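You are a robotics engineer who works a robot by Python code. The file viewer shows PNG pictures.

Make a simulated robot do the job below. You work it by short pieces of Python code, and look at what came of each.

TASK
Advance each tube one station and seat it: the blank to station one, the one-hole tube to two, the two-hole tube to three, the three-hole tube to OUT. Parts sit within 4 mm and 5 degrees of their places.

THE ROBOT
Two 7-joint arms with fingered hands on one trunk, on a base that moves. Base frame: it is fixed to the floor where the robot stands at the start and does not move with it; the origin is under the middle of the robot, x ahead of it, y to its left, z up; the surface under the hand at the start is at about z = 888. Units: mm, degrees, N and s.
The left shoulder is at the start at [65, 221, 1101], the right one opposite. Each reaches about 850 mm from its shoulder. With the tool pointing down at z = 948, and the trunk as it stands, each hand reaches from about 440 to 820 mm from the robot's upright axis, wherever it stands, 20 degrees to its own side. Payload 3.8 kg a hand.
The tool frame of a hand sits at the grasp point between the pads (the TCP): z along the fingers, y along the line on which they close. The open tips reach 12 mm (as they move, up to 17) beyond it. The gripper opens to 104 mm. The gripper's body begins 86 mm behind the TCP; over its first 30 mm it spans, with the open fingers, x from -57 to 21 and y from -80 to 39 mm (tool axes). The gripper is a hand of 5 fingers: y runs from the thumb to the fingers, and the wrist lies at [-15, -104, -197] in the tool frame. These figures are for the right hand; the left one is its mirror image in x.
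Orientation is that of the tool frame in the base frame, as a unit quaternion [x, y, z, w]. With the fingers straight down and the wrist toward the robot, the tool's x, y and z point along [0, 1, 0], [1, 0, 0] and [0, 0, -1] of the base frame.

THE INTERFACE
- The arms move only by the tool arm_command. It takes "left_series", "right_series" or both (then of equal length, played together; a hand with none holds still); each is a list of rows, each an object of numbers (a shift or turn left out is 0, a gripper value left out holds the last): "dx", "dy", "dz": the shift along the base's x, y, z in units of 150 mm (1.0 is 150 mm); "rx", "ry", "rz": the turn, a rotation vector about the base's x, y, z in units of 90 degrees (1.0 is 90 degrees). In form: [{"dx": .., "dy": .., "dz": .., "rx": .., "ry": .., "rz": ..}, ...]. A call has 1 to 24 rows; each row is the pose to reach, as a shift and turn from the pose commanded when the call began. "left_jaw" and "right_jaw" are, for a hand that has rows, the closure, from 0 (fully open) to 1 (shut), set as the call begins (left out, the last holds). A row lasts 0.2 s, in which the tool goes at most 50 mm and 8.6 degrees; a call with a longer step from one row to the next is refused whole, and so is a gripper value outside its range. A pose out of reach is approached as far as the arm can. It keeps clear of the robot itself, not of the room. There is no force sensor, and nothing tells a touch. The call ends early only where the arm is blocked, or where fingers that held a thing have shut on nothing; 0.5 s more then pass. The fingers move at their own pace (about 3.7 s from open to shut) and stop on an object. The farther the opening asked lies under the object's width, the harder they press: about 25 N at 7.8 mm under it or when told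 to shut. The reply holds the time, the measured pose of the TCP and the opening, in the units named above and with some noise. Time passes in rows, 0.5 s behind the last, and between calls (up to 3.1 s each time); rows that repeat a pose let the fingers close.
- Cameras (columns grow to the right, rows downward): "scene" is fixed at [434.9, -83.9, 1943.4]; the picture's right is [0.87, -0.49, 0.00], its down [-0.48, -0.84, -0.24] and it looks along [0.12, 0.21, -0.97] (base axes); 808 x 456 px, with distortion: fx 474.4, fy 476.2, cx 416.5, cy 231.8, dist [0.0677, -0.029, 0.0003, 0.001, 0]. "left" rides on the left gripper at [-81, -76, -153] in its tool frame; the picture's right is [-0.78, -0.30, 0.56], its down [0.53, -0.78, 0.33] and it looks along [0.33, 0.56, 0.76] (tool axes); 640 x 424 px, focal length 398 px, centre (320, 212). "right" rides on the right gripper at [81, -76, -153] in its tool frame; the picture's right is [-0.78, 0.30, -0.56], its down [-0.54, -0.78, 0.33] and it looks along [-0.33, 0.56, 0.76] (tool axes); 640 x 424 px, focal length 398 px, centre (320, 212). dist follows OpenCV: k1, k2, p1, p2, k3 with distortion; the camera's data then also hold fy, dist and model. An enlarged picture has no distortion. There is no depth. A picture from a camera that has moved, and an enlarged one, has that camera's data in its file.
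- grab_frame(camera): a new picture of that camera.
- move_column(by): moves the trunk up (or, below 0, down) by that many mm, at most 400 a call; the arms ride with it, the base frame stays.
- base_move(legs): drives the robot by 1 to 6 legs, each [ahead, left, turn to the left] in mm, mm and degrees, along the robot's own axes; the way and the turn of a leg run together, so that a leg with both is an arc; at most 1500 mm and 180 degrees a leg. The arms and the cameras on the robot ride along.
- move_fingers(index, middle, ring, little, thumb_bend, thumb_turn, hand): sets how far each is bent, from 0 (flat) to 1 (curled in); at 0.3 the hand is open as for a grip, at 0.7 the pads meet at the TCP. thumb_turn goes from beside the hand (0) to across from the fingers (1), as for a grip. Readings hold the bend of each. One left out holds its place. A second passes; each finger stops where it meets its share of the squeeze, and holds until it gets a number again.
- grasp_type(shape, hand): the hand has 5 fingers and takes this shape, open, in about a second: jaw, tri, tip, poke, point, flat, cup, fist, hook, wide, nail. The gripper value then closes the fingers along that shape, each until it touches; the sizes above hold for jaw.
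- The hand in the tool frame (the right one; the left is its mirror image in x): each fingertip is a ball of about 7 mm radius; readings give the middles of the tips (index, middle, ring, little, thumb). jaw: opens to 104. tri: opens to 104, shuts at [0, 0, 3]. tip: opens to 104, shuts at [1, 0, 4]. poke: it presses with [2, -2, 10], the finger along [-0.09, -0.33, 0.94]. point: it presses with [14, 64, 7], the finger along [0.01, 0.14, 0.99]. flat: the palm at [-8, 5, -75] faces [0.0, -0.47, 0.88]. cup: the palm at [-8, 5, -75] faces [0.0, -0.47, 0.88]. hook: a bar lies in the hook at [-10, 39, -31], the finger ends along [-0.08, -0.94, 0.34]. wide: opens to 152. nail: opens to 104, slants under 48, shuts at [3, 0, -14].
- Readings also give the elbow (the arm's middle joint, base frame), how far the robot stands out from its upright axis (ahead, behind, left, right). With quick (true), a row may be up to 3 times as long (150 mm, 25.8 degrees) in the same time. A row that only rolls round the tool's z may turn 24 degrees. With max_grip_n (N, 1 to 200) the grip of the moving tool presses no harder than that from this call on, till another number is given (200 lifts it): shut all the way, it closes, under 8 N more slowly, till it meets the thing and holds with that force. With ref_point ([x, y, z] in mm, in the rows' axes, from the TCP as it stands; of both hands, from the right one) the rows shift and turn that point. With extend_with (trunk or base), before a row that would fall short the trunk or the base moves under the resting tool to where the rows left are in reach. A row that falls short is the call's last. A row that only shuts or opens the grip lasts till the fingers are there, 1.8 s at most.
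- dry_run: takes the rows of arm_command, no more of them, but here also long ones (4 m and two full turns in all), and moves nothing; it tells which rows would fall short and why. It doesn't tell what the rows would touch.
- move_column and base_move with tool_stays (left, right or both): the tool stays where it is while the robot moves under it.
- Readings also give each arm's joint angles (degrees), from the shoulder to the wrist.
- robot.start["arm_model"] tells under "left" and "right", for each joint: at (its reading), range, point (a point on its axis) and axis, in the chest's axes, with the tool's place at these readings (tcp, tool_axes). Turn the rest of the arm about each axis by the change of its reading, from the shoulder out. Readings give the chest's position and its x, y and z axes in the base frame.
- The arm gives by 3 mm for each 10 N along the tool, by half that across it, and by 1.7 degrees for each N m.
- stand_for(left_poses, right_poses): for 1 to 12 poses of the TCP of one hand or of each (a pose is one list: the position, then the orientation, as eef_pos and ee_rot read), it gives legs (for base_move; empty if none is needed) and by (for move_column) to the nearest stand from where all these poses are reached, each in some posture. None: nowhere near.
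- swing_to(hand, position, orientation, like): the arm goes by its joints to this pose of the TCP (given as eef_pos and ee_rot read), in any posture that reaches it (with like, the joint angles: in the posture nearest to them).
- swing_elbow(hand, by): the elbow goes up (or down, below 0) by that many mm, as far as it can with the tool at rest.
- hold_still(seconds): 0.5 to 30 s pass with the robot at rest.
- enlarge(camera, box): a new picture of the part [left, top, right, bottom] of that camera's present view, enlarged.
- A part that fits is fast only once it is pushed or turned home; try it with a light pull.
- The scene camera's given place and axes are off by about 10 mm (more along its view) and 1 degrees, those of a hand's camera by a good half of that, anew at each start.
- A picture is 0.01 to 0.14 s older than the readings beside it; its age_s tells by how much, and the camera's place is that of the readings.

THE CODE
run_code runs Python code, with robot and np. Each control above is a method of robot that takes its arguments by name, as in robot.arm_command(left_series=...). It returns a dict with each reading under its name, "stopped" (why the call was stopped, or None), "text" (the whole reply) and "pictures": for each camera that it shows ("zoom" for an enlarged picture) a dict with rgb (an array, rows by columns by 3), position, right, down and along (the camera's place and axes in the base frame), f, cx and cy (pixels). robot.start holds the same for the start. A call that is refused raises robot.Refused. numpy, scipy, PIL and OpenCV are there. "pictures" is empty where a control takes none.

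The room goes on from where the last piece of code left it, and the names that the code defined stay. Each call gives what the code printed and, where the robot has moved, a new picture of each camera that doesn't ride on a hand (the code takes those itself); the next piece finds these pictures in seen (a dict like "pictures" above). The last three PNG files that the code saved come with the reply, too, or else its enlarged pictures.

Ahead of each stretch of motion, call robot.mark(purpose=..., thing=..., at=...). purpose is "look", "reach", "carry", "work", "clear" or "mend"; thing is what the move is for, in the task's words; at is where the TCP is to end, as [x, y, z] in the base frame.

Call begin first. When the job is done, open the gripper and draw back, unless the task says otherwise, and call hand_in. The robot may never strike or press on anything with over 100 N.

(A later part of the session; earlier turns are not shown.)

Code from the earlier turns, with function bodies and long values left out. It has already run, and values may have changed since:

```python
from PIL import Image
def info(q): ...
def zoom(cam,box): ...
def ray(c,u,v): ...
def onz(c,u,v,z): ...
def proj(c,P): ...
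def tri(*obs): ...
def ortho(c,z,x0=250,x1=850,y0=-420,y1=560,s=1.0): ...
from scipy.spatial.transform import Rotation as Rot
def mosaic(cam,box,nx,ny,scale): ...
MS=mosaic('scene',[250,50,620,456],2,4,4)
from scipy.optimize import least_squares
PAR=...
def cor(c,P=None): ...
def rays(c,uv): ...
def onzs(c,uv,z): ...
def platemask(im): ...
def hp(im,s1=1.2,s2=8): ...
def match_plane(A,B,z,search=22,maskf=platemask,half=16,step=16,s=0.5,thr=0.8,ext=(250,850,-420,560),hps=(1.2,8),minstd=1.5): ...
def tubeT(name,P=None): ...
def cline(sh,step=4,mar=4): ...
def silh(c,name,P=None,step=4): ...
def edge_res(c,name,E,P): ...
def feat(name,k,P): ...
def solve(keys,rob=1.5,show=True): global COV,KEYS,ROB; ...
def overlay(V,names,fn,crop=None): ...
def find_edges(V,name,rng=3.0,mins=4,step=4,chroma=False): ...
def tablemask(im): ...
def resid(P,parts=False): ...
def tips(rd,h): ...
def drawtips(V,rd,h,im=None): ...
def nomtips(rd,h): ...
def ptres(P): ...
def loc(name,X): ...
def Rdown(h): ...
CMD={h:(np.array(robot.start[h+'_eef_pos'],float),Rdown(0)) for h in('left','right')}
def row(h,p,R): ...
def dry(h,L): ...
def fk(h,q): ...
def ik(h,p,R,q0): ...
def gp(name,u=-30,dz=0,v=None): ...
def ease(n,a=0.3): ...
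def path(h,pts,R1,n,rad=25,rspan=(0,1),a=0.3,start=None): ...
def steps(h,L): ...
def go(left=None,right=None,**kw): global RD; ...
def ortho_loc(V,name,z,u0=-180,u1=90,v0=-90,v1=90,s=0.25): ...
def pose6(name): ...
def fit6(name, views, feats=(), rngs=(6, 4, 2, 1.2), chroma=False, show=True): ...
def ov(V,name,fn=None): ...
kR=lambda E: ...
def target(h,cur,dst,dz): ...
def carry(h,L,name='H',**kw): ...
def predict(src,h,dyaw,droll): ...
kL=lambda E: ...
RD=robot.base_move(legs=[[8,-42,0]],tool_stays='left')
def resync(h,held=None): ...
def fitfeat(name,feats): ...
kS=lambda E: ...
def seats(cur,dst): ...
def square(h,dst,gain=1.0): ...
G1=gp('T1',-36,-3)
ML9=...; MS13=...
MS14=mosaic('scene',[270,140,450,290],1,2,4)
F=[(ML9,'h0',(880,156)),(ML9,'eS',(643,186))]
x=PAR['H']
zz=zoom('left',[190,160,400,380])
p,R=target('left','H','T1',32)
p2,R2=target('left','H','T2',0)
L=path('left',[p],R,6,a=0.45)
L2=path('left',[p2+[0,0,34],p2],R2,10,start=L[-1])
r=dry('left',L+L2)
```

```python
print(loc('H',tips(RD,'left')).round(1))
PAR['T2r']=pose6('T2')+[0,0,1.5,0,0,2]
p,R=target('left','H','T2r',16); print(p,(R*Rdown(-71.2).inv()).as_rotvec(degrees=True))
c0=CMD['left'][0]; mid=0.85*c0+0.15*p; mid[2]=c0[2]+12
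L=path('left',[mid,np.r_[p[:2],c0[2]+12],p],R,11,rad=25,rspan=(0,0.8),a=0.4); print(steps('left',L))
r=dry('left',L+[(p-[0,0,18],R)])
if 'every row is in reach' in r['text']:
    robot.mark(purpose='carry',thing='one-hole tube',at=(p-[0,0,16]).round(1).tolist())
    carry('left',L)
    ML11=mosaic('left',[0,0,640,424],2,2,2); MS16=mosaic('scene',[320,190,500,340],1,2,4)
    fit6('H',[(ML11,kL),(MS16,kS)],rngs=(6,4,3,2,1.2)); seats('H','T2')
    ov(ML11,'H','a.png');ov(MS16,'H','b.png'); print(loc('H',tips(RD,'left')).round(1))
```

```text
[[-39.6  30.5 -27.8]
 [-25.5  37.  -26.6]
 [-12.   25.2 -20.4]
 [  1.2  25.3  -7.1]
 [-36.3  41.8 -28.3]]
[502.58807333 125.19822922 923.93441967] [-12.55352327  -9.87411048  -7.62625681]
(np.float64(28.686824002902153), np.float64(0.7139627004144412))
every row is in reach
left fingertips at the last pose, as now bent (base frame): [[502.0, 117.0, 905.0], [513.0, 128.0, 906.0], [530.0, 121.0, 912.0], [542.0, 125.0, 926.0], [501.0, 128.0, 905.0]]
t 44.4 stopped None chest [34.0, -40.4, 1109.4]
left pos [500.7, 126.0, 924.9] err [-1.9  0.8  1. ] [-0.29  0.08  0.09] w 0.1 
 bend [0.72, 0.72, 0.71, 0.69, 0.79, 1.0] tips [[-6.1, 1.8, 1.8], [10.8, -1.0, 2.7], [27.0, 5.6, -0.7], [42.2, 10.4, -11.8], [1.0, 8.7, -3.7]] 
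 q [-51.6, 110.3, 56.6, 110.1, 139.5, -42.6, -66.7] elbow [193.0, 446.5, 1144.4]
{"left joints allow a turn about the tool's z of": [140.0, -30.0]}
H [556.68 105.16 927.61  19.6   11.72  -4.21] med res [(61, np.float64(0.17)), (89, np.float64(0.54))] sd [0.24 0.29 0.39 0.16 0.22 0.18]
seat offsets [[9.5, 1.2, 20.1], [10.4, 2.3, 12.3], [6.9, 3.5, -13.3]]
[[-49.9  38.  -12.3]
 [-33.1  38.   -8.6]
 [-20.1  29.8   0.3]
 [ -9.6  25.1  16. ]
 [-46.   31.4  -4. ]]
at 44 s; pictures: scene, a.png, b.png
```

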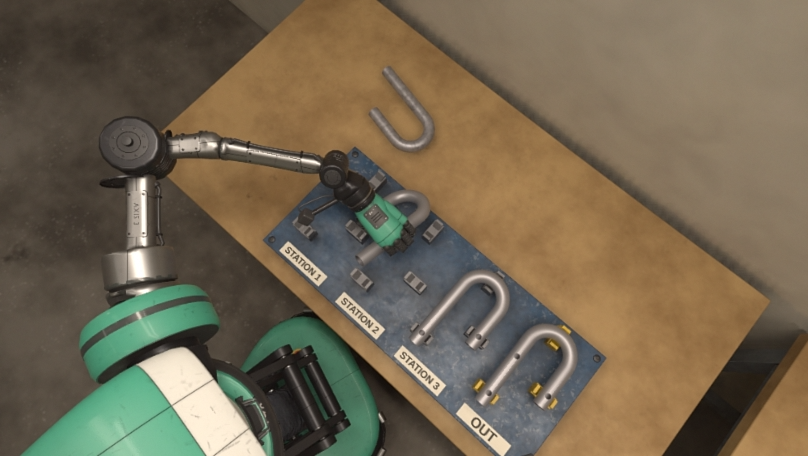

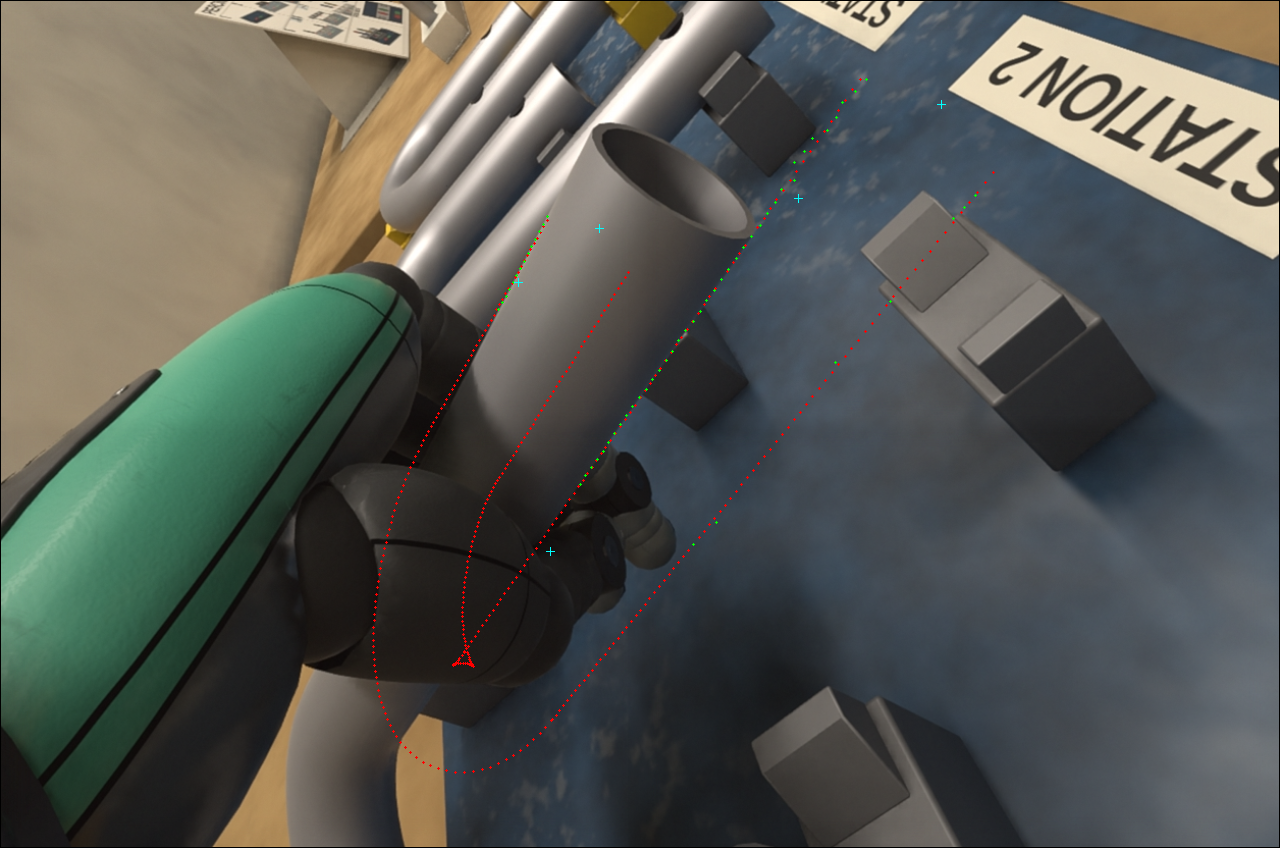

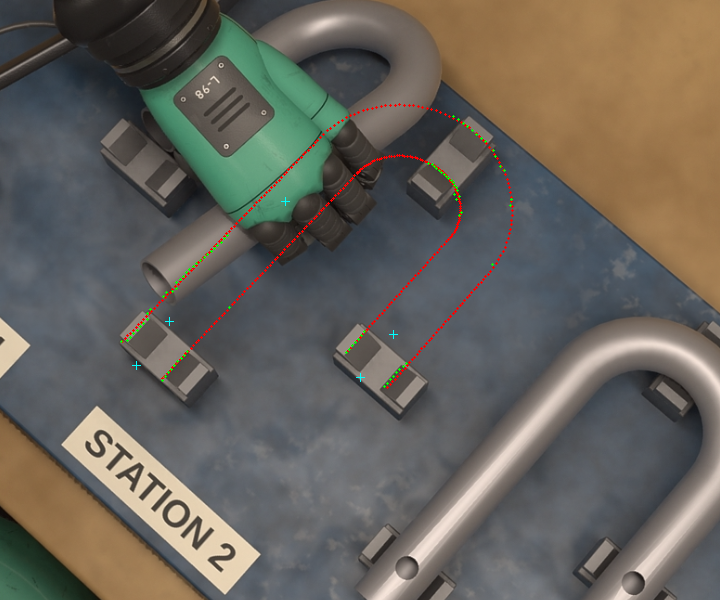

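```python
MS17=mosaic('scene',[320,160,470,300],2,2,5)
PAR['H']=np.array([575,130,925,8,18,45.])
fitfeat('H',[(ML11,'eL',(673,181)),(MS16,'eL',(158,282))]); print(PAR['H'],feat('H','eL',PAR))
print(tri((cor(ML11),673,181),(cor(MS16),158,282)))
Image.fromarray(MS17['rgb']).save('b.png')
MRx=robot.grab_frame(camera='right')['pictures']['right']; Image.fromarray(MRx['rgb']).save('c.png')
Image.fromarray((255*(ML11['rgb']/255.)**0.65).astype(np.uint8)).save('a.png')
print(RD['text'])
```

```text
[576.183624   127.51953114 922.87412273  14.73333013  13.08083861  45.43451009] [424.11832202 120.24800931 990.45542789]
(array([424.1, 120.2, 990.5]), [0.8, 0.8])
time: 44.4
left_eef_pos: [500.7, 126.0, 924.9]
left_ee_rot: [0.985, 0.097, 0.066, 0.124]
left_gripper_width: 0.1
left_shape: jaw
left_bend: [0.72, 0.72, 0.71, 0.69, 0.79, 1.0]
left_fingertips: [[-6.1, 1.8, 1.8], [10.8, -1.0, 2.7], [27.0, 5.6, -0.7], [42.2, 10.4, -11.8], [1.0, 8.7, -3.7]]
left_joint angles: [-51.6, 110.3, 56.6, 110.1, 139.5, -42.6, -66.7]
left_elbow: [193.0, 446.5, 1144.4]
right_eef_pos: [487.7, -399.7, 1080.0]
right_ee_rot: [0.925, 0.381, 0.001, 0.0]
right_gripper_width: 56.1
right_shape: jaw
right_bend: [0.48, 0.48, 0.48, 0.48, 0.48, 1.0]
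right_fingertips: [[6.3, 35.0, 4.5], [-10.1, 35.5, 4.4], [-27.8, 35.8, 0.5], [-42.4, 38.2, -12.2], [0.4, -35.5, 2.4]]
right_joint angles: [151.8, 72.2, -115.0, 115.6, -104.3, 100.8, -100.3]
right_elbow: [155.3, -533.4, 1181.8]
left joints allow a turn about the tool's z of: [140.0, -30.0]
trunk travel left (down, up): [-184.0, 272.0]
robot x, y, heading: [8.2, -40.4, 0.2]
stands out: [550.0, 325.0, 560.0, 563.0]
chest position: [34.0, -40.4, 1109.4]
chest axes: [[0.9811, -0.0001, -0.1934], [0.0002, 1.0, 0.0], [0.1934, 0.0, 0.9811]]
at 44 s; pictures: b.png, c.png, a.png
```

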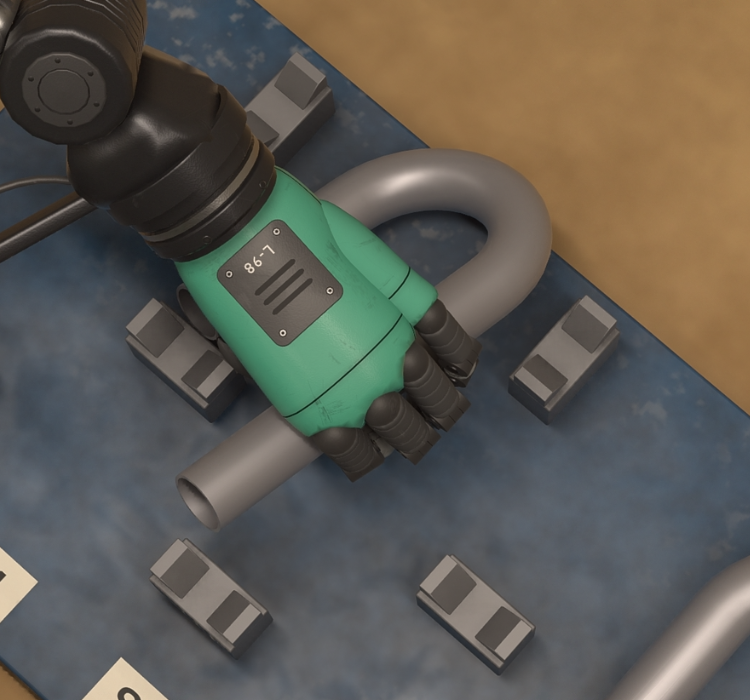

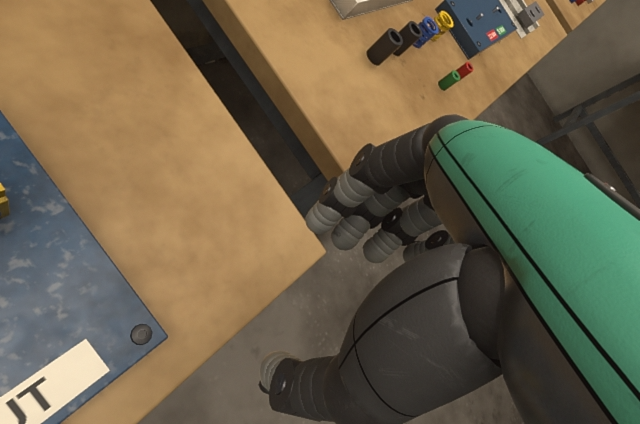

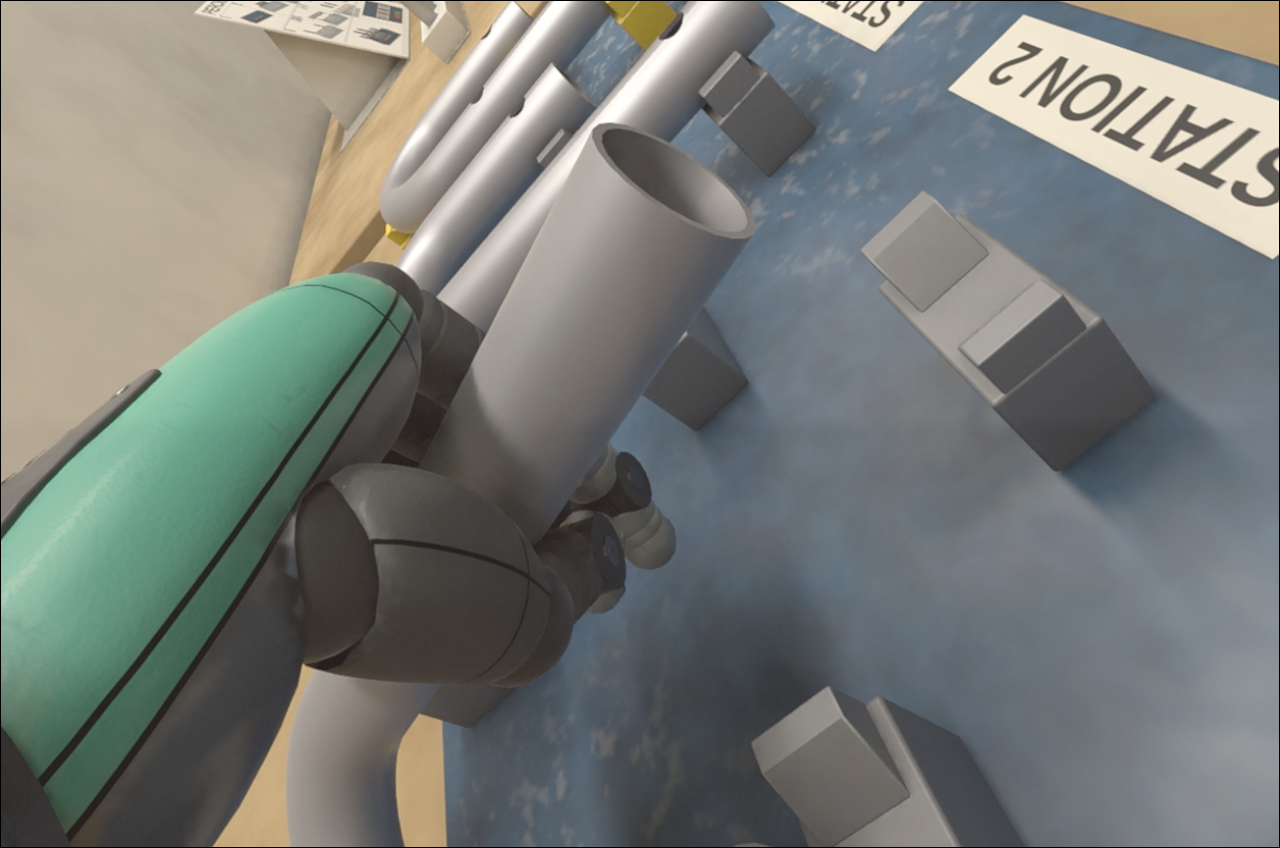

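```python
def fitcl(name,cl,feats,x0):
    # cl: list of (V, uv) points on centreline
    def f(x):
        P=dict(PAR);P[name]=x; t,Rm=tubeT(name,P); C=cline(PAR['shape'],0.5,0)[0]@Rm.T+t; r=[]
        for V,uv in cl:
            o,d=rays(cor(V),uv); w=C-o; dd=np.linalg.norm(np.cross(w,d[0]),axis=1); r.append([dd.min()])
        for V,k,uv in feats:
            c=cor(V); X=feat(name,k,P); r.append((proj(c,X)[0]-uv)*np.linalg.norm(X-c['position'])/c['f'])
        return np.concatenate(r)
    s=least_squares(f,x0,diff_step=1e-4); PAR[name]=s.x; print(s.x.round(1),s.cost)
F=[(ML11,'eL',(673,181)),(MS17,'eL',(198,503))]
fitcl('H',[(MS17,(280,448)),(MS17,(475,300)),(MS17,(519,235)),(MS17,(440,180)),(MS17,(350,203)),(ML11,(540,385)),(ML11,(343,780))],F,np.array([570,170,920,0,18,150.]))
fit6('H',[(ML11,lambda E:((E[:,3]>0)&(E[:,2]<-105))|(E[:,1]>700)),(MS17,lambda E:(E[:,2]>-5)|((E[:,3]>0)&(E[:,2]<-120)))],F,rngs=(4,3,2,1.2))
ov(ML11,'H','a.png');ov(MS17,'H','b.png'); print(loc('H',tips(RD,'left')).round(1))
t,Rm=tubeT('H'); C0=cline(PAR['shape'],10,0)[0]; C=C0@Rm.T+t
Rt=Rot.from_quat(RD['left_ee_rot']).as_matrix(); pt=np.array(RD['left_eef_pos'])
print(np.c_[C0[:,:2],loc('T2',C),(C-pt)@Rt].round(1))
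```

```text
[561.2 186.9 924.8  11.4  16.4 151. ] 4.328602364164983
H [560.75 187.1  924.93  11.31  15.97 150.08] med res [(85, np.float64(0.17)), (151, np.float64(0.08))] sd [0.08 0.07 0.15 0.05 0.06 0.11]
[[-73.3  32.2  45.1]
 [-57.   32.3  39.5]
 [-43.8  42.3  32.9]
 [-34.2  52.   19.1]
 [-69.3  41.3  39.6]]
[[-160.3   45.1 -113.6   60.    58.9  -69.6    9.3  -73.7]
 [-150.3   45.1 -104.1   58.7   56.2  -60.3    8.5  -70. ]
 [-140.3   45.1  -94.5   57.5   53.4  -51.     7.6  -66.3]
 [-130.3   45.1  -85.    56.2   50.7  -41.8    6.8  -62.7]
 [-120.3   45.1  -75.5   54.9   47.9  -32.5    5.9  -59. ]
 [-110.3   45.1  -66.    53.7   45.2  -23.2    5.1  -55.4]
 [-100.3   45.1  -56.4   52.4   42.4  -14.     4.2  -51.7]
 [ -90.3   45.1  -46.9   51.1   39.7   -4.7    3.4  -48. ]
 [ -80.3   45.1  -37.4   49.8   36.9    4.6    2.5  -44.4]
 [ -70.3   45.1  -27.8   48.6   34.2   13.8    1.7  -40.7]
 [ -60.3   45.1  -18.3   47.3   31.4   23.1    0.8  -37.1]
 [ -50.3   45.1   -8.8   46.    28.7   32.4   -0.   -33.4]
 [ -40.3   45.1    0.8   44.8   25.9   41.6   -0.9  -29.7]
 [ -30.3   45.1   10.3   43.5   23.2   50.9   -1.8  -26.1]
 [ -20.3   45.1   19.8   42.2   20.4   60.2   -2.6  -22.4]
 [ -10.3   45.1   29.3   41.    17.7   69.4   -3.5  -18.8]
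 [  -0.3   45.1   38.9   39.7   14.9   78.7   -4.3  -15.1]
 [   0.    45.1   39.2   39.7   14.8   79.    -4.3  -15. ]
 [   9.9   44.    48.6   39.4   11.6   88.    -6.2  -11.1]
 [  19.4   40.7   57.6   41.     7.4   96.2  -10.2   -6.9]
 [  27.8   35.5   65.5   44.6    2.5  103.1  -15.9   -2.6]
 [  35.    28.5   72.2   49.8   -2.8  108.5  -23.2    1.5]
 [  40.4   20.1   77.1   56.5   -8.3  112.   -31.7    5.4]
 [  43.8   10.7   80.2   64.2  -13.7  113.6  -41.     8.7]
 [  45.1    0.8   81.2   72.8  -18.8  113.   -50.6   11.4]
 [  44.2   -9.1   80.1   81.6  -23.3  110.4  -60.1   13.3]
 [  41.1  -18.6   77.    90.3  -27.   105.9  -68.9   14.3]
 [  36.   -27.2   71.9   98.5  -29.7   99.6  -76.7   14.3]
 [  29.1  -34.4   65.2  105.7  -31.3   92.   -83.1   13.4]
 [  20.8  -40.    57.2  111.6  -31.7   83.3  -87.7   11.6]
 [  11.5  -43.6   48.3  116.   -30.9   74.1  -90.3    9. ]
 [   1.7  -45.1   38.8  118.5  -28.9   64.7  -90.9    5.7]
 [   0.   -45.1   37.3  118.8  -28.4   63.1  -90.8    5.1]
 [ -10.   -45.1   27.7  120.   -25.7   53.9  -89.9    1.5]
 [ -20.   -45.1   18.2  121.3  -22.9   44.6  -89.1   -2.2]
 [ -30.   -45.1    8.7  122.6  -20.2   35.3  -88.2   -5.8]
 [ -40.   -45.1   -0.9  123.8  -17.4   26.1  -87.4   -9.5]
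 [ -50.   -45.1  -10.4  125.1  -14.7   16.8  -86.5  -13.2]
 [ -60.   -45.1  -19.9  126.4  -11.9    7.5  -85.7  -16.8]
 [ -70.   -45.1  -29.5  127.6   -9.2   -1.7  -84.8  -20.5]
 [ -80.   -45.1  -39.   128.9   -6.4  -11.   -84.   -24.1]]
at 44 s; pictures: a.png, b.png
```

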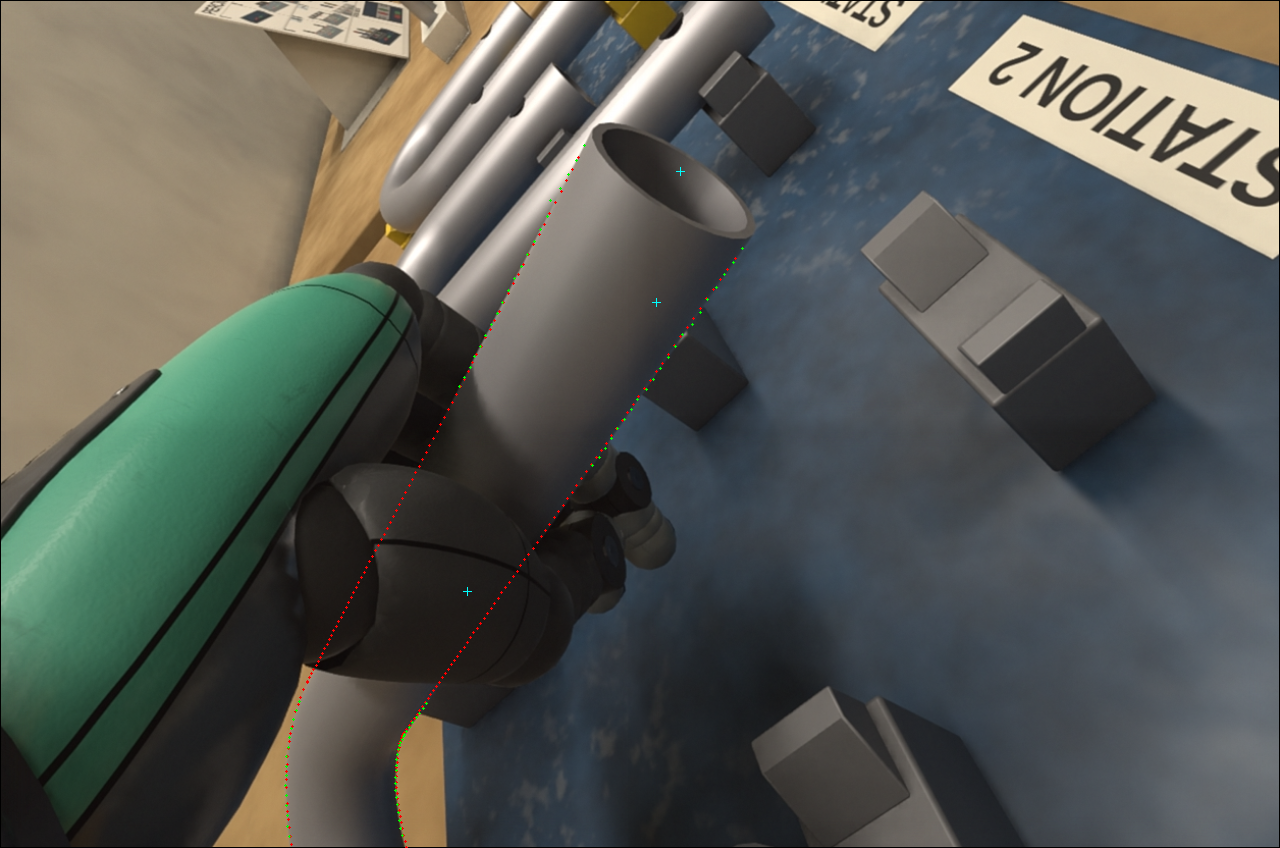

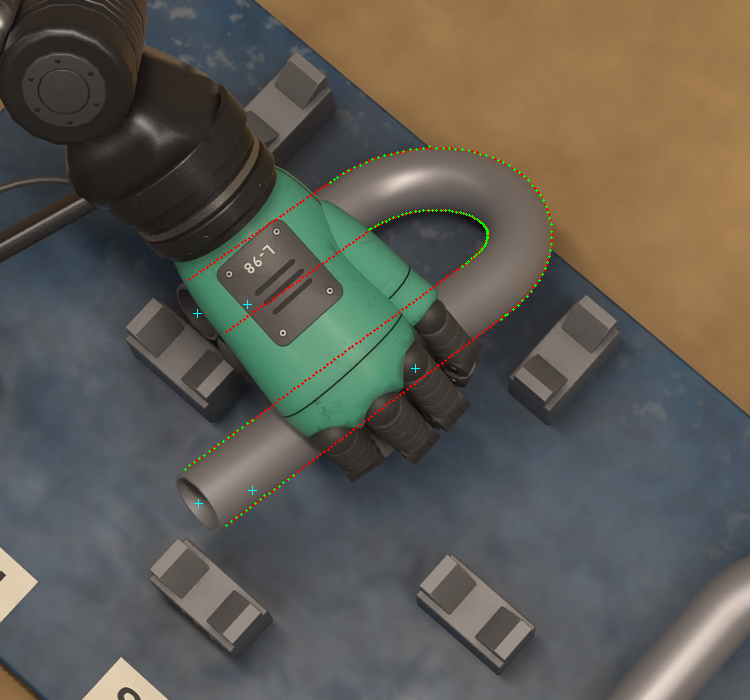

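```python
t2,Rm2=tubeT('T2'); RT2=Rot.from_matrix(Rm2)
RC=np.array([5,2.5,-44.])
def handR(yaw,pitch,roll): return RT2*Rot.from_euler('ZYX',[yaw,pitch,roll],degrees=True)*Rdown(-90)
def hand_eul(R): return (RT2.inv()*R*Rdown(-90).inv()).as_euler('ZYX',degrees=True)
def ringpose(c,R,rc=None): return (t2+Rm2@np.array(c,float)-R.apply(RC if rc is None else rc),R)
print(hand_eul(CMD['left'][1]),loc('T2',CMD['left'][0]+CMD['left'][1].apply(RC)))
def ringpath(pts,R1,n,rc=None,start=None,**kw):
    rc=RC if rc is None else rc; p0,R0_=start or CMD['left']
    L=path('left',[t2+Rm2@np.array(c,float) for c in pts],R1,n,start=(p0+R0_.apply(rc),R0_),**kw)
    return [(c-R.apply(rc),R) for c,R in L]
Ra_=handR(0,-28,0)
LA=ringpath([(-25,72,80),(-25,72,125)],Ra_,14,rspan=(0,0.55),a=0.4); print(steps('left',LA))
nxt=[ringpose((-80,-70,125),Ra_),ringpose((-80,-70,86),Ra_),ringpose((-80,0,78),Ra_),ringpose((-80,44,12),Ra_)]
r=dry('left',LA+nxt)
for R_ in (handR(10,-38,0),handR(20,-35,0)):
    dry('left',LA+[ringpose(c,R_) for c in ((-80,-70,125),(-80,-70,86),(-80,0,78),(-80,44,12))])
T=np.array(RD['left_fingertips'])
for p_,R_ in LA[::2]: print(loc('T2',p_+R_.apply(T[[0,2,3]])).round().tolist())
print(loc('T2',onzs(cor(MS),[(419,388),(1414,1222),(55,761)],PAR['zp'][0])))
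```

```text
[ -6.96435424  -6.22478361 -14.7247835 ] [[-35.49136162  48.13925651  35.67481235]]
(np.float64(14.279842115013647), np.float64(6.109677853950617))
every row is in reach
left fingertips at the last pose, as now bent (base frame): [[471.0, 120.0, 898.0], [484.0, 128.0, 906.0], [498.0, 125.0, 916.0], [507.0, 123.0, 933.0], [476.0, 115.0, 906.0]]
every row is in reach
left fingertips at the last pose, as now bent (base frame): [[476.0, 126.0, 901.0], [487.0, 135.0, 911.0], [499.0, 134.0, 923.0], [506.0, 132.0, 941.0], [481.0, 121.0, 910.0]]
every row is in reach
left fingertips at the last pose, as now bent (base frame): [[473.0, 127.0, 900.0], [482.0, 138.0, 909.0], [495.0, 140.0, 921.0], [503.0, 140.0, 939.0], [479.0, 123.0, 909.0]]
[[-42.0, 39.0, -9.0], [-10.0, 32.0, -2.0], [3.0, 28.0, 12.0]]
[[-38.0, 44.0, -3.0], [-6.0, 38.0, 6.0], [7.0, 34.0, 21.0]]
[[-28.0, 55.0, 11.0], [2.0, 49.0, 23.0], [13.0, 46.0, 38.0]]
[[-17.0, 68.0, 32.0], [12.0, 64.0, 49.0], [21.0, 59.0, 65.0]]
[[-13.0, 73.0, 54.0], [15.0, 69.0, 72.0], [23.0, 64.0, 89.0]]
[[-13.0, 73.0, 70.0], [15.0, 69.0, 88.0], [23.0, 64.0, 105.0]]
[[-13.0, 73.0, 78.0], [15.0, 69.0, 96.0], [23.0, 64.0, 113.0]]
[[  84.03360297  273.9830006   -44.20272612]
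 [  83.49309794 -445.32796289  -44.20272612]
 [-214.36963916  273.36481054  -44.20272612]]
at 44 s; pictures: scene
```

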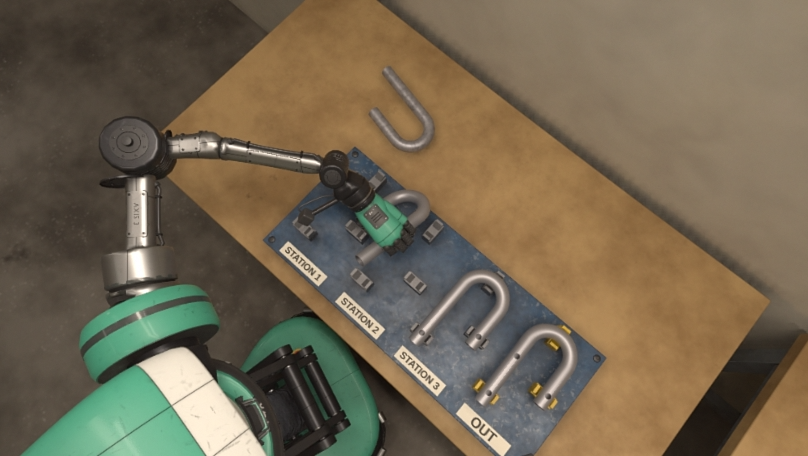

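```python
LA=ringpath([(-25,72,88)],Ra_,11,rspan=(0,0.85),a=0.4); print(steps('left',LA))
robot.mark(purpose='mend',thing='one-hole tube',at=LA[-1][0].round(1).tolist())
carry('left',LA)
ML12=mosaic('left',[0,0,640,424],2,2,2); MS18=mosaic('scene',[320,160,470,300],2,2,5)
Image.fromarray(ML12['rgb']).save('a.png');Image.fromarray(MS18['rgb']).save('b.png')
```

```text
(np.float64(11.2423233830634), np.float64(5.031499409135802))
t 47.0 stopped None chest [34.3, -40.3, 1109.4]
left pos [517.0, 168.1, 979.0] err [-0.8  0.7  0.5] [-0.13  0.16  0.07] w 0.1 
 bend [0.73, 0.72, 0.72, 0.68, 0.79, 1.0] tips [[-4.3, -1.3, 0.4], [12.2, -1.5, 1.5], [27.4, 2.3, -1.9], [42.8, 12.0, -12.1], [3.3, 11.2, -4.5]] 
 q [-29.9, 106.7, 47.7, 123.7, 97.5, -42.8, -32.8] elbow [157.0, 454.0, 1165.8]
{"left joints allow a turn about the tool's z of": [170.0, -160.0]}
at 47 s; pictures: scene, a.png, b.png
```

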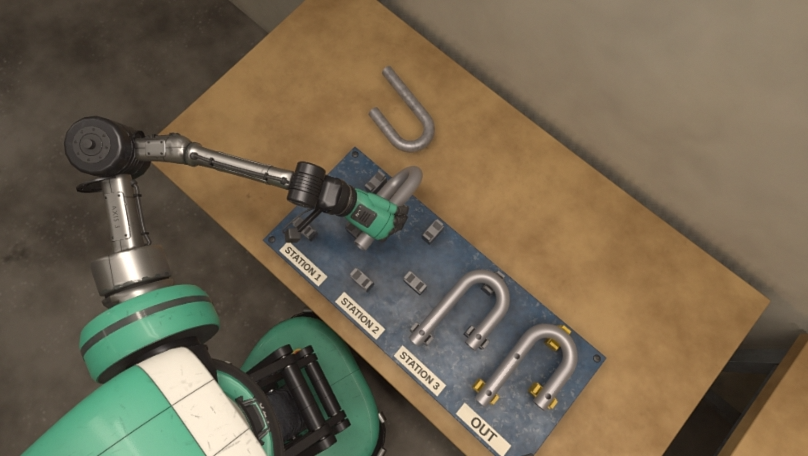

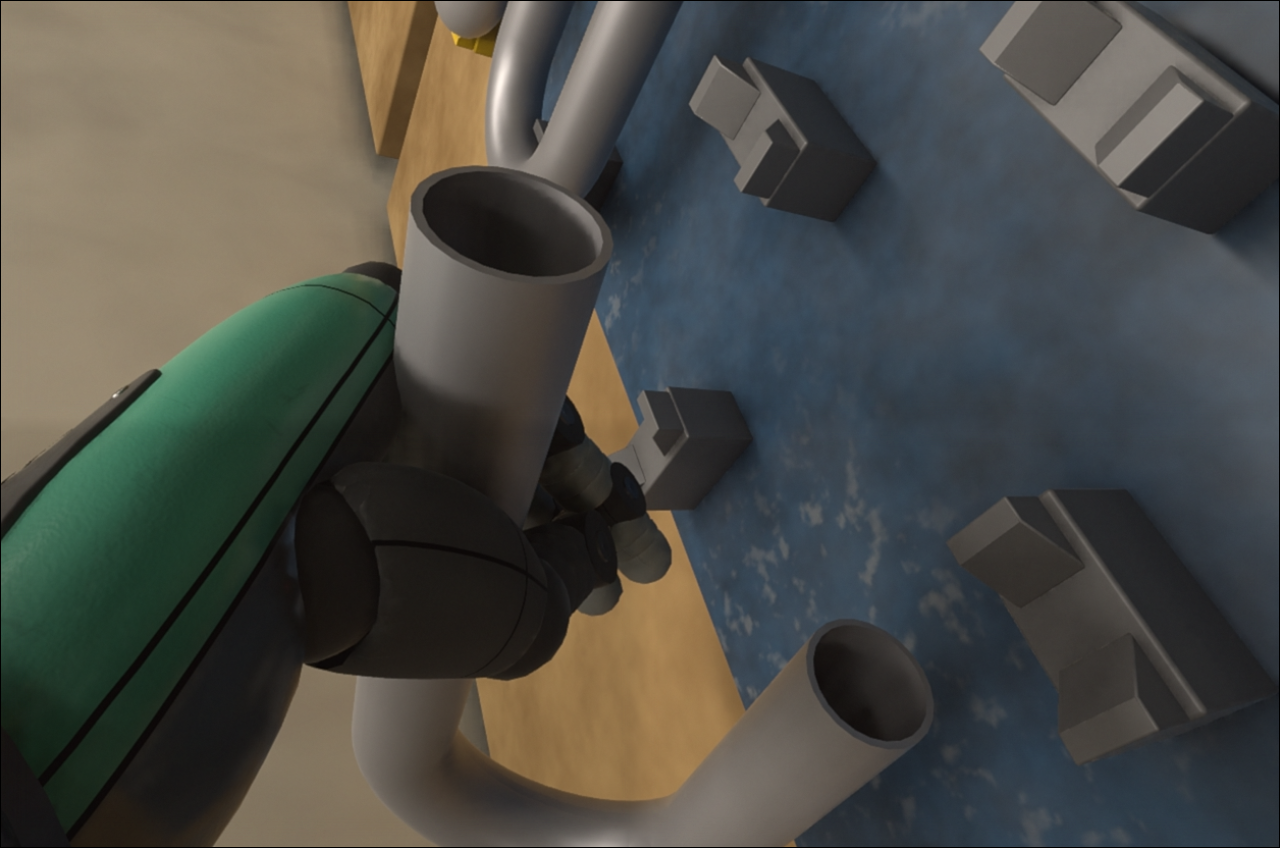

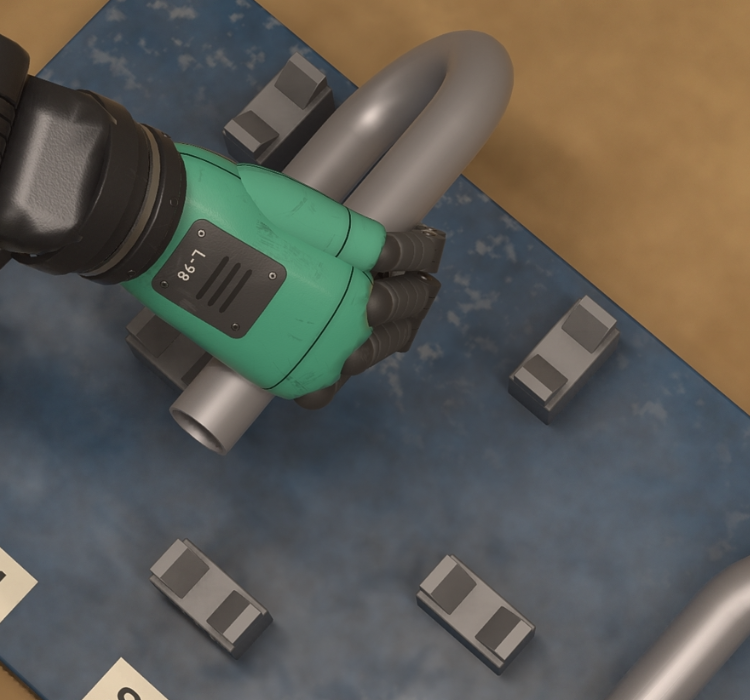

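```python
F=[(ML12,'eL',(511,225)),(ML12,'eS',(870,684)),(MS18,'eL',(197,431))]
fitcl('H',[(MS18,(385,205)),(MS18,(440,150)),(MS18,(325,165)),(ML12,(480,385)),(ML12,(412,700)),(ML12,(770,785))],F,np.array([560,220,960,25,12,120.]))
fit6('H',[(ML12,lambda E:((E[:,3]>0)&(E[:,2]<-125))|(E[:,1]>690)),(MS18,lambda E:(E[:,1]<180)&(E[:,2]>-60))],F,rngs=(4,3,2,1.2))
ov(ML12,'H','a.png');ov(MS18,'H','b.png'); print(loc('H',tips(RD,'left')).round(1))
def report():
    t,Rm=tubeT('H'); C0=cline(PAR['shape'],15,0)[0]; C0=np.vstack([C0,[-90,-45,0]]); C=C0@Rm.T+t
    Rt=Rot.from_quat(RD['left_ee_rot']).as_matrix(); pt=np.array(RD['left_eef_pos'])
    print(np.c_[C0[:,:2],loc('T2',C),(C-pt)@Rt].round(1)); print('com',loc('T2',t+Rm@[-32.7,8,0]))
report()
```

```text
[570.1 218.4 978.1  22.7   7.6 123.7] 4.315783816233833
H [569.06 217.79 978.7   23.25   7.09 122.53] med res [(165, np.float64(0.18)), (135, np.float64(0.21))] sd [0.08 0.05 0.1  0.05 0.05 0.08]
[[-70.2   3.6  25.7]
 [-56.   11.2  21.8]
 [-45.8  23.4  19.6]
 [-39.8  43.4  19.1]
 [-67.7  17.4  32. ]]
[[-160.3   45.1  -96.1   69.6  104.5  -50.1    5.7  -91.1]
 [-145.3   45.1  -81.3   70.8  102.6  -37.8    4.6  -82.5]
 [-130.3   45.1  -66.4   71.9  100.8  -25.6    3.5  -74. ]
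 [-115.3   45.1  -51.6   73.    98.9  -13.3    2.4  -65.4]
 [-100.3   45.1  -36.7   74.2   97.1   -1.     1.3  -56.8]
 [ -85.3   45.1  -21.9   75.3   95.2   11.2    0.1  -48.3]
 [ -70.3   45.1   -7.1   76.4   93.4   23.5   -1.   -39.7]
 [ -55.3   45.1    7.8   77.6   91.5   35.8   -2.1  -31.2]
 [ -40.3   45.1   22.6   78.7   89.7   48.    -3.2  -22.6]
 [ -25.3   45.1   37.5   79.8   87.8   60.3   -4.3  -14. ]
 [ -10.3   45.1   52.3   80.9   86.    72.6   -5.4   -5.5]
 [   0.    45.1   62.5   81.7   84.7   81.    -6.2    0.4]
 [  14.7   42.6   76.8   84.1   80.8   91.8   -8.6   10.5]
 [  27.8   35.5   88.7   88.9   73.2   98.8  -13.4   22.8]
 [  37.9   24.4   97.1   95.5   62.7  101.3  -19.9   35.9]
 [  43.8   10.7  100.9  103.2   50.5   99.1  -27.6   48.5]
 [  44.9   -4.2   99.9  111.1   37.9   92.3  -35.6   59.2]
 [  41.1  -18.6   94.   118.5   26.3   81.7  -43.    66.7]
 [  32.7  -31.    84.   124.4   17.    68.5  -48.9   70.3]
 [  20.8  -40.    70.9  128.2   10.9   54.1  -52.8   69.5]
 [   6.6  -44.6   56.1  129.6    8.8   40.1  -54.2   64.5]
 [   0.   -45.1   49.5  129.4    9.2   34.4  -53.9   61.1]
 [ -15.   -45.1   34.7  128.2   11.1   22.1  -52.8   52.5]
 [ -30.   -45.1   19.8  127.1   12.9    9.9  -51.7   43.9]
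 [ -45.   -45.1    5.   126.    14.8   -2.4  -50.6   35.4]
 [ -60.   -45.1   -9.9  124.9   16.6  -14.7  -49.5   26.8]
 [ -75.   -45.1  -24.7  123.7   18.5  -26.9  -48.4   18.3]
 [ -90.   -45.   -39.5  122.5   20.4  -39.2  -47.2    9.6]]
com [[24.83237561 98.85800464 57.69007384]]
at 47 s; pictures: a.png, b.png
```

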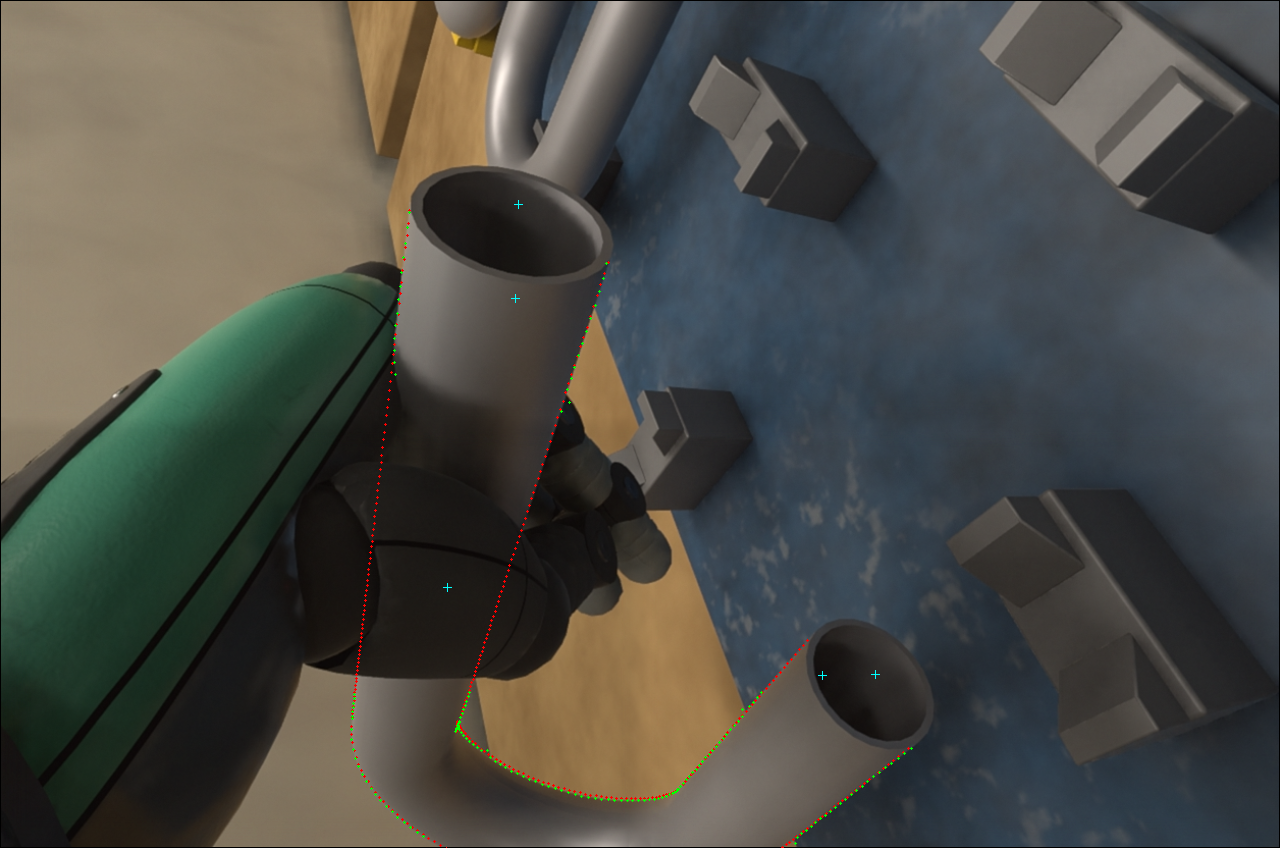

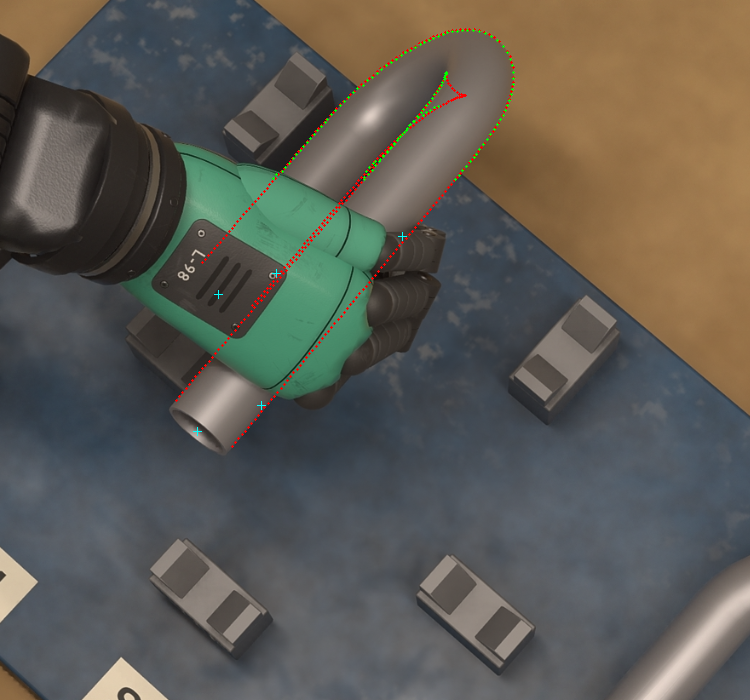

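```python
SEAT=np.array([-65.2,-45.09,0])
def tube_local(roll,dz=0,pitch=0,yaw=0,du=0,dv=0):
    R=Rot.from_euler('ZYX',[yaw,pitch,roll],degrees=True); t=SEAT+[du,dv,dz]-R.apply(SEAT)
    return np.r_[t2+Rm2@t,(RT2*R).as_euler('ZYX',degrees=True)]
PAR['X']=tube_local(PAR['H'][5]-4,dz=16,pitch=1)
p,R=target('left','H','X',0); print(p,hand_eul(R))
c0=CMD['left'][0]; mid=0.9*c0+0.1*p; mid[2]=c0[2]+20
L=path('left',[mid,np.r_[p[:2],c0[2]+20],p],R,15,rad=20,rspan=(0,0.5),a=0.45); print(c0,steps('left',L))
r=dry('left',L+[(p-[0,0,18],R)])
if 'every row is in reach' in r['text']:
    robot.mark(purpose='mend',thing='one-hole tube',at=p.round(1).tolist())
    carry('left',L)
    ML13=mosaic('left',[0,0,640,424],2,2,2); MS19=mosaic('scene',[330,200,480,340],2,2,5)
    ov(ML13,'H','a.png');ov(MS19,'H','b.png')
```

```text
[518.09642144  -9.71478446 980.7850928 ] [ -1.85767241 -34.29361723  -4.27053199]
[517.81455263 167.43119924 978.54044677] (np.float64(23.576960660865964), np.float64(1.9374456465179708))
every row is in reach
left fingertips at the last pose, as now bent (base frame): [[514.0, -9.0, 959.0], [528.0, -5.0, 968.0], [538.0, -5.0, 980.0], [547.0, -12.0, 997.0], [520.0, -20.0, 969.0]]
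t 50.2 stopped None chest [34.4, -41.8, 1109.7]
left pos [518.2, -9.6, 981.5] err [0.1 0.1 0.7] [-0.23  0.16  0.11] w 0.1 
 bend [0.73, 0.72, 0.72, 0.68, 0.79, 1.0] tips [[-4.3, -1.3, 0.4], [12.2, -1.5, 1.5], [26.2, 0.9, -1.9], [42.8, 12.0, -12.1], [3.3, 11.2, -4.5]] 
 q [-37.9, 136.8, 55.8, 125.5, 66.0, -32.1, 15.0] elbow [256.7, 363.8, 1242.4]
{"left joints allow a turn about the tool's z of": [60.0, -70.0]}
at 50 s; pictures: scene, a.png, b.png
```

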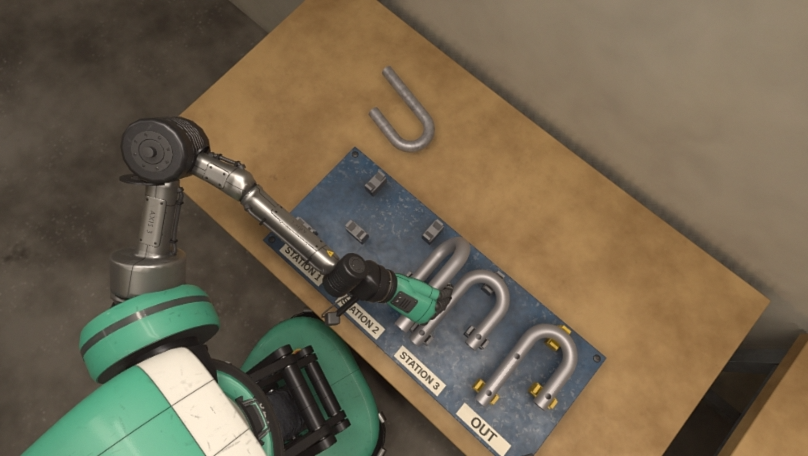

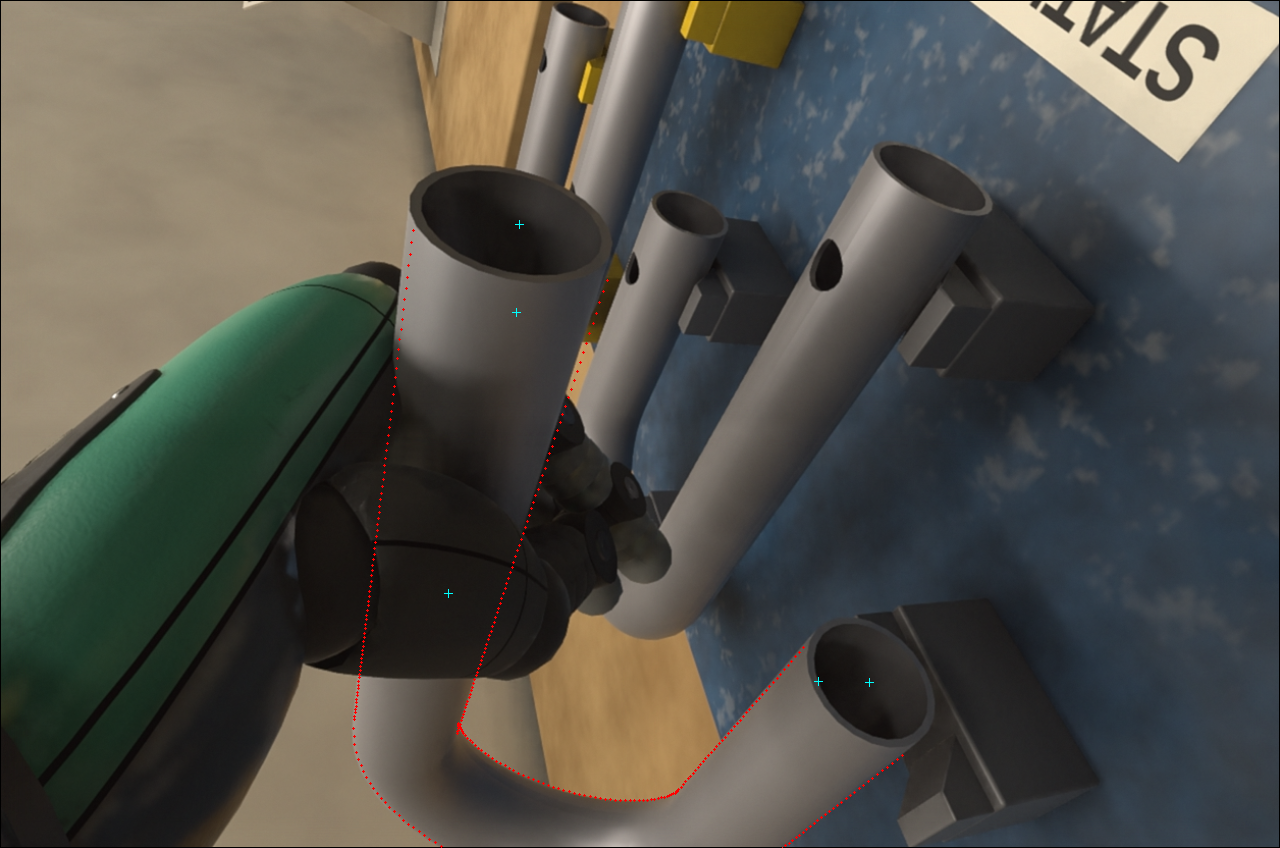

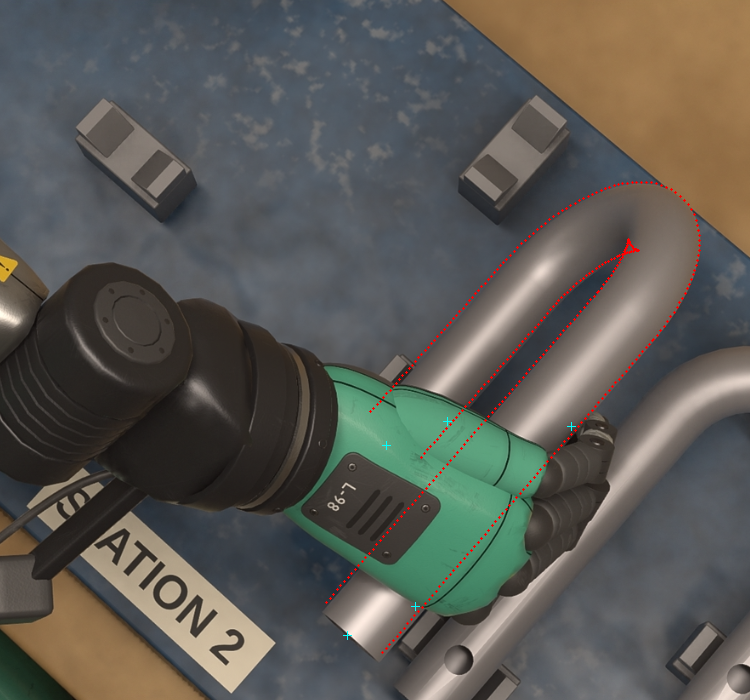

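```python
fit6('H',[(ML13,lambda E:((E[:,3]>0)&(E[:,2]<-125))|(E[:,1]>690)),(MS19,lambda E:(E[:,2]>-35))],[(ML13,'eL',(510,223)),(ML13,'eS',(871,683))],rngs=(2,1.2)); seats('H','T2')
RP=np.array([-90,45.09,0])
def hinge(poses,droll=0):
    t,Rm=tubeT('H'); p0,R0_=CMD['left']; rc=R0_.inv().apply(t+Rm@RP-p0); L=[]
    for i,x in enumerate(poses):
        R2=Rot.from_euler('ZYX',x[3:],degrees=True).as_matrix(); a,b=Rm[:,0],R2[:,0]; ax=np.cross(a,b)
        D=Rot.from_rotvec(b*np.radians(droll*(i+1)/len(poses)))*Rot.from_rotvec(ax/max(np.linalg.norm(ax),1e-9)*np.arctan2(np.linalg.norm(ax),a@b))
        R=D*R0_; L.append((x[:3]+R2@RP-R.apply(rc),R))
    return L
r0=PAR['H'][5]
poses=[tube_local(r0,dz=z,pitch=0.5) for z in (14,9,4)]+[tube_local(r0+(55-r0)*e,dz=1,pitch=0.5) for e in ease(14,0.35)]
L=hinge(poses,droll=3); print(steps('left',L),hand_eul(L[-1][1]))
r=dry('left',L)
if 'every row is in reach' in r['text']:
    robot.mark(purpose='mend',thing='one-hole tube',at=L[-1][0].round(1).tolist())
    go(left=L); PAR['H']=poses[-1].copy()
    ML14=mosaic('left',[0,0,640,424],2,2,2); MS20=mosaic('scene',[330,200,480,340],2,2,5)
    ov(ML14,'H','a.png');ov(MS20,'H','b.png')
```

```text
H [572.37  36.52 986.35  18.7    1.24 118.4 ] med res [(167, np.float64(0.36)), (159, np.float64(0.24))] sd [0.11 0.06 0.15 0.09 0.07 0.11]
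seat offsets [[1.3, -133.0, 97.1], [-0.3, -0.4, 16.4], [0.5, -67.2, 53.6]]
(np.float64(11.103768798631796), np.float64(0.7892100368357542)) [ -3.79958205 -34.89330979  -0.58391621]
every row is in reach
left fingertips at the last pose, as now bent (base frame): [[482.0, 83.0, 956.0], [496.0, 87.0, 965.0], [506.0, 87.0, 977.0], [515.0, 79.0, 994.0], [488.0, 72.0, 966.0]]
t 54.1 stopped None chest [33.7, -40.7, 1109.5]
left pos [485.6, 82.9, 958.4] err [-1.   0.5 -1.4] [-0.47  0.04  0.12] w 0.1 
 bend [0.73, 0.72, 0.72, 0.69, 0.79, 1.0] tips [[-4.3, -1.3, 0.4], [12.2, -1.5, 1.5], [26.2, 0.9, -1.9], [42.7, 10.0, -11.8], [3.3, 11.2, -4.5]] 
 q [-29.7, 116.9, 44.6, 135.8, 70.7, -33.7, -3.1] elbow [190.1, 429.2, 1199.9]
{"left joints allow a turn about the tool's z of": [110.0, -30.0]}
at 54 s; pictures: scene, a.png, b.png
```

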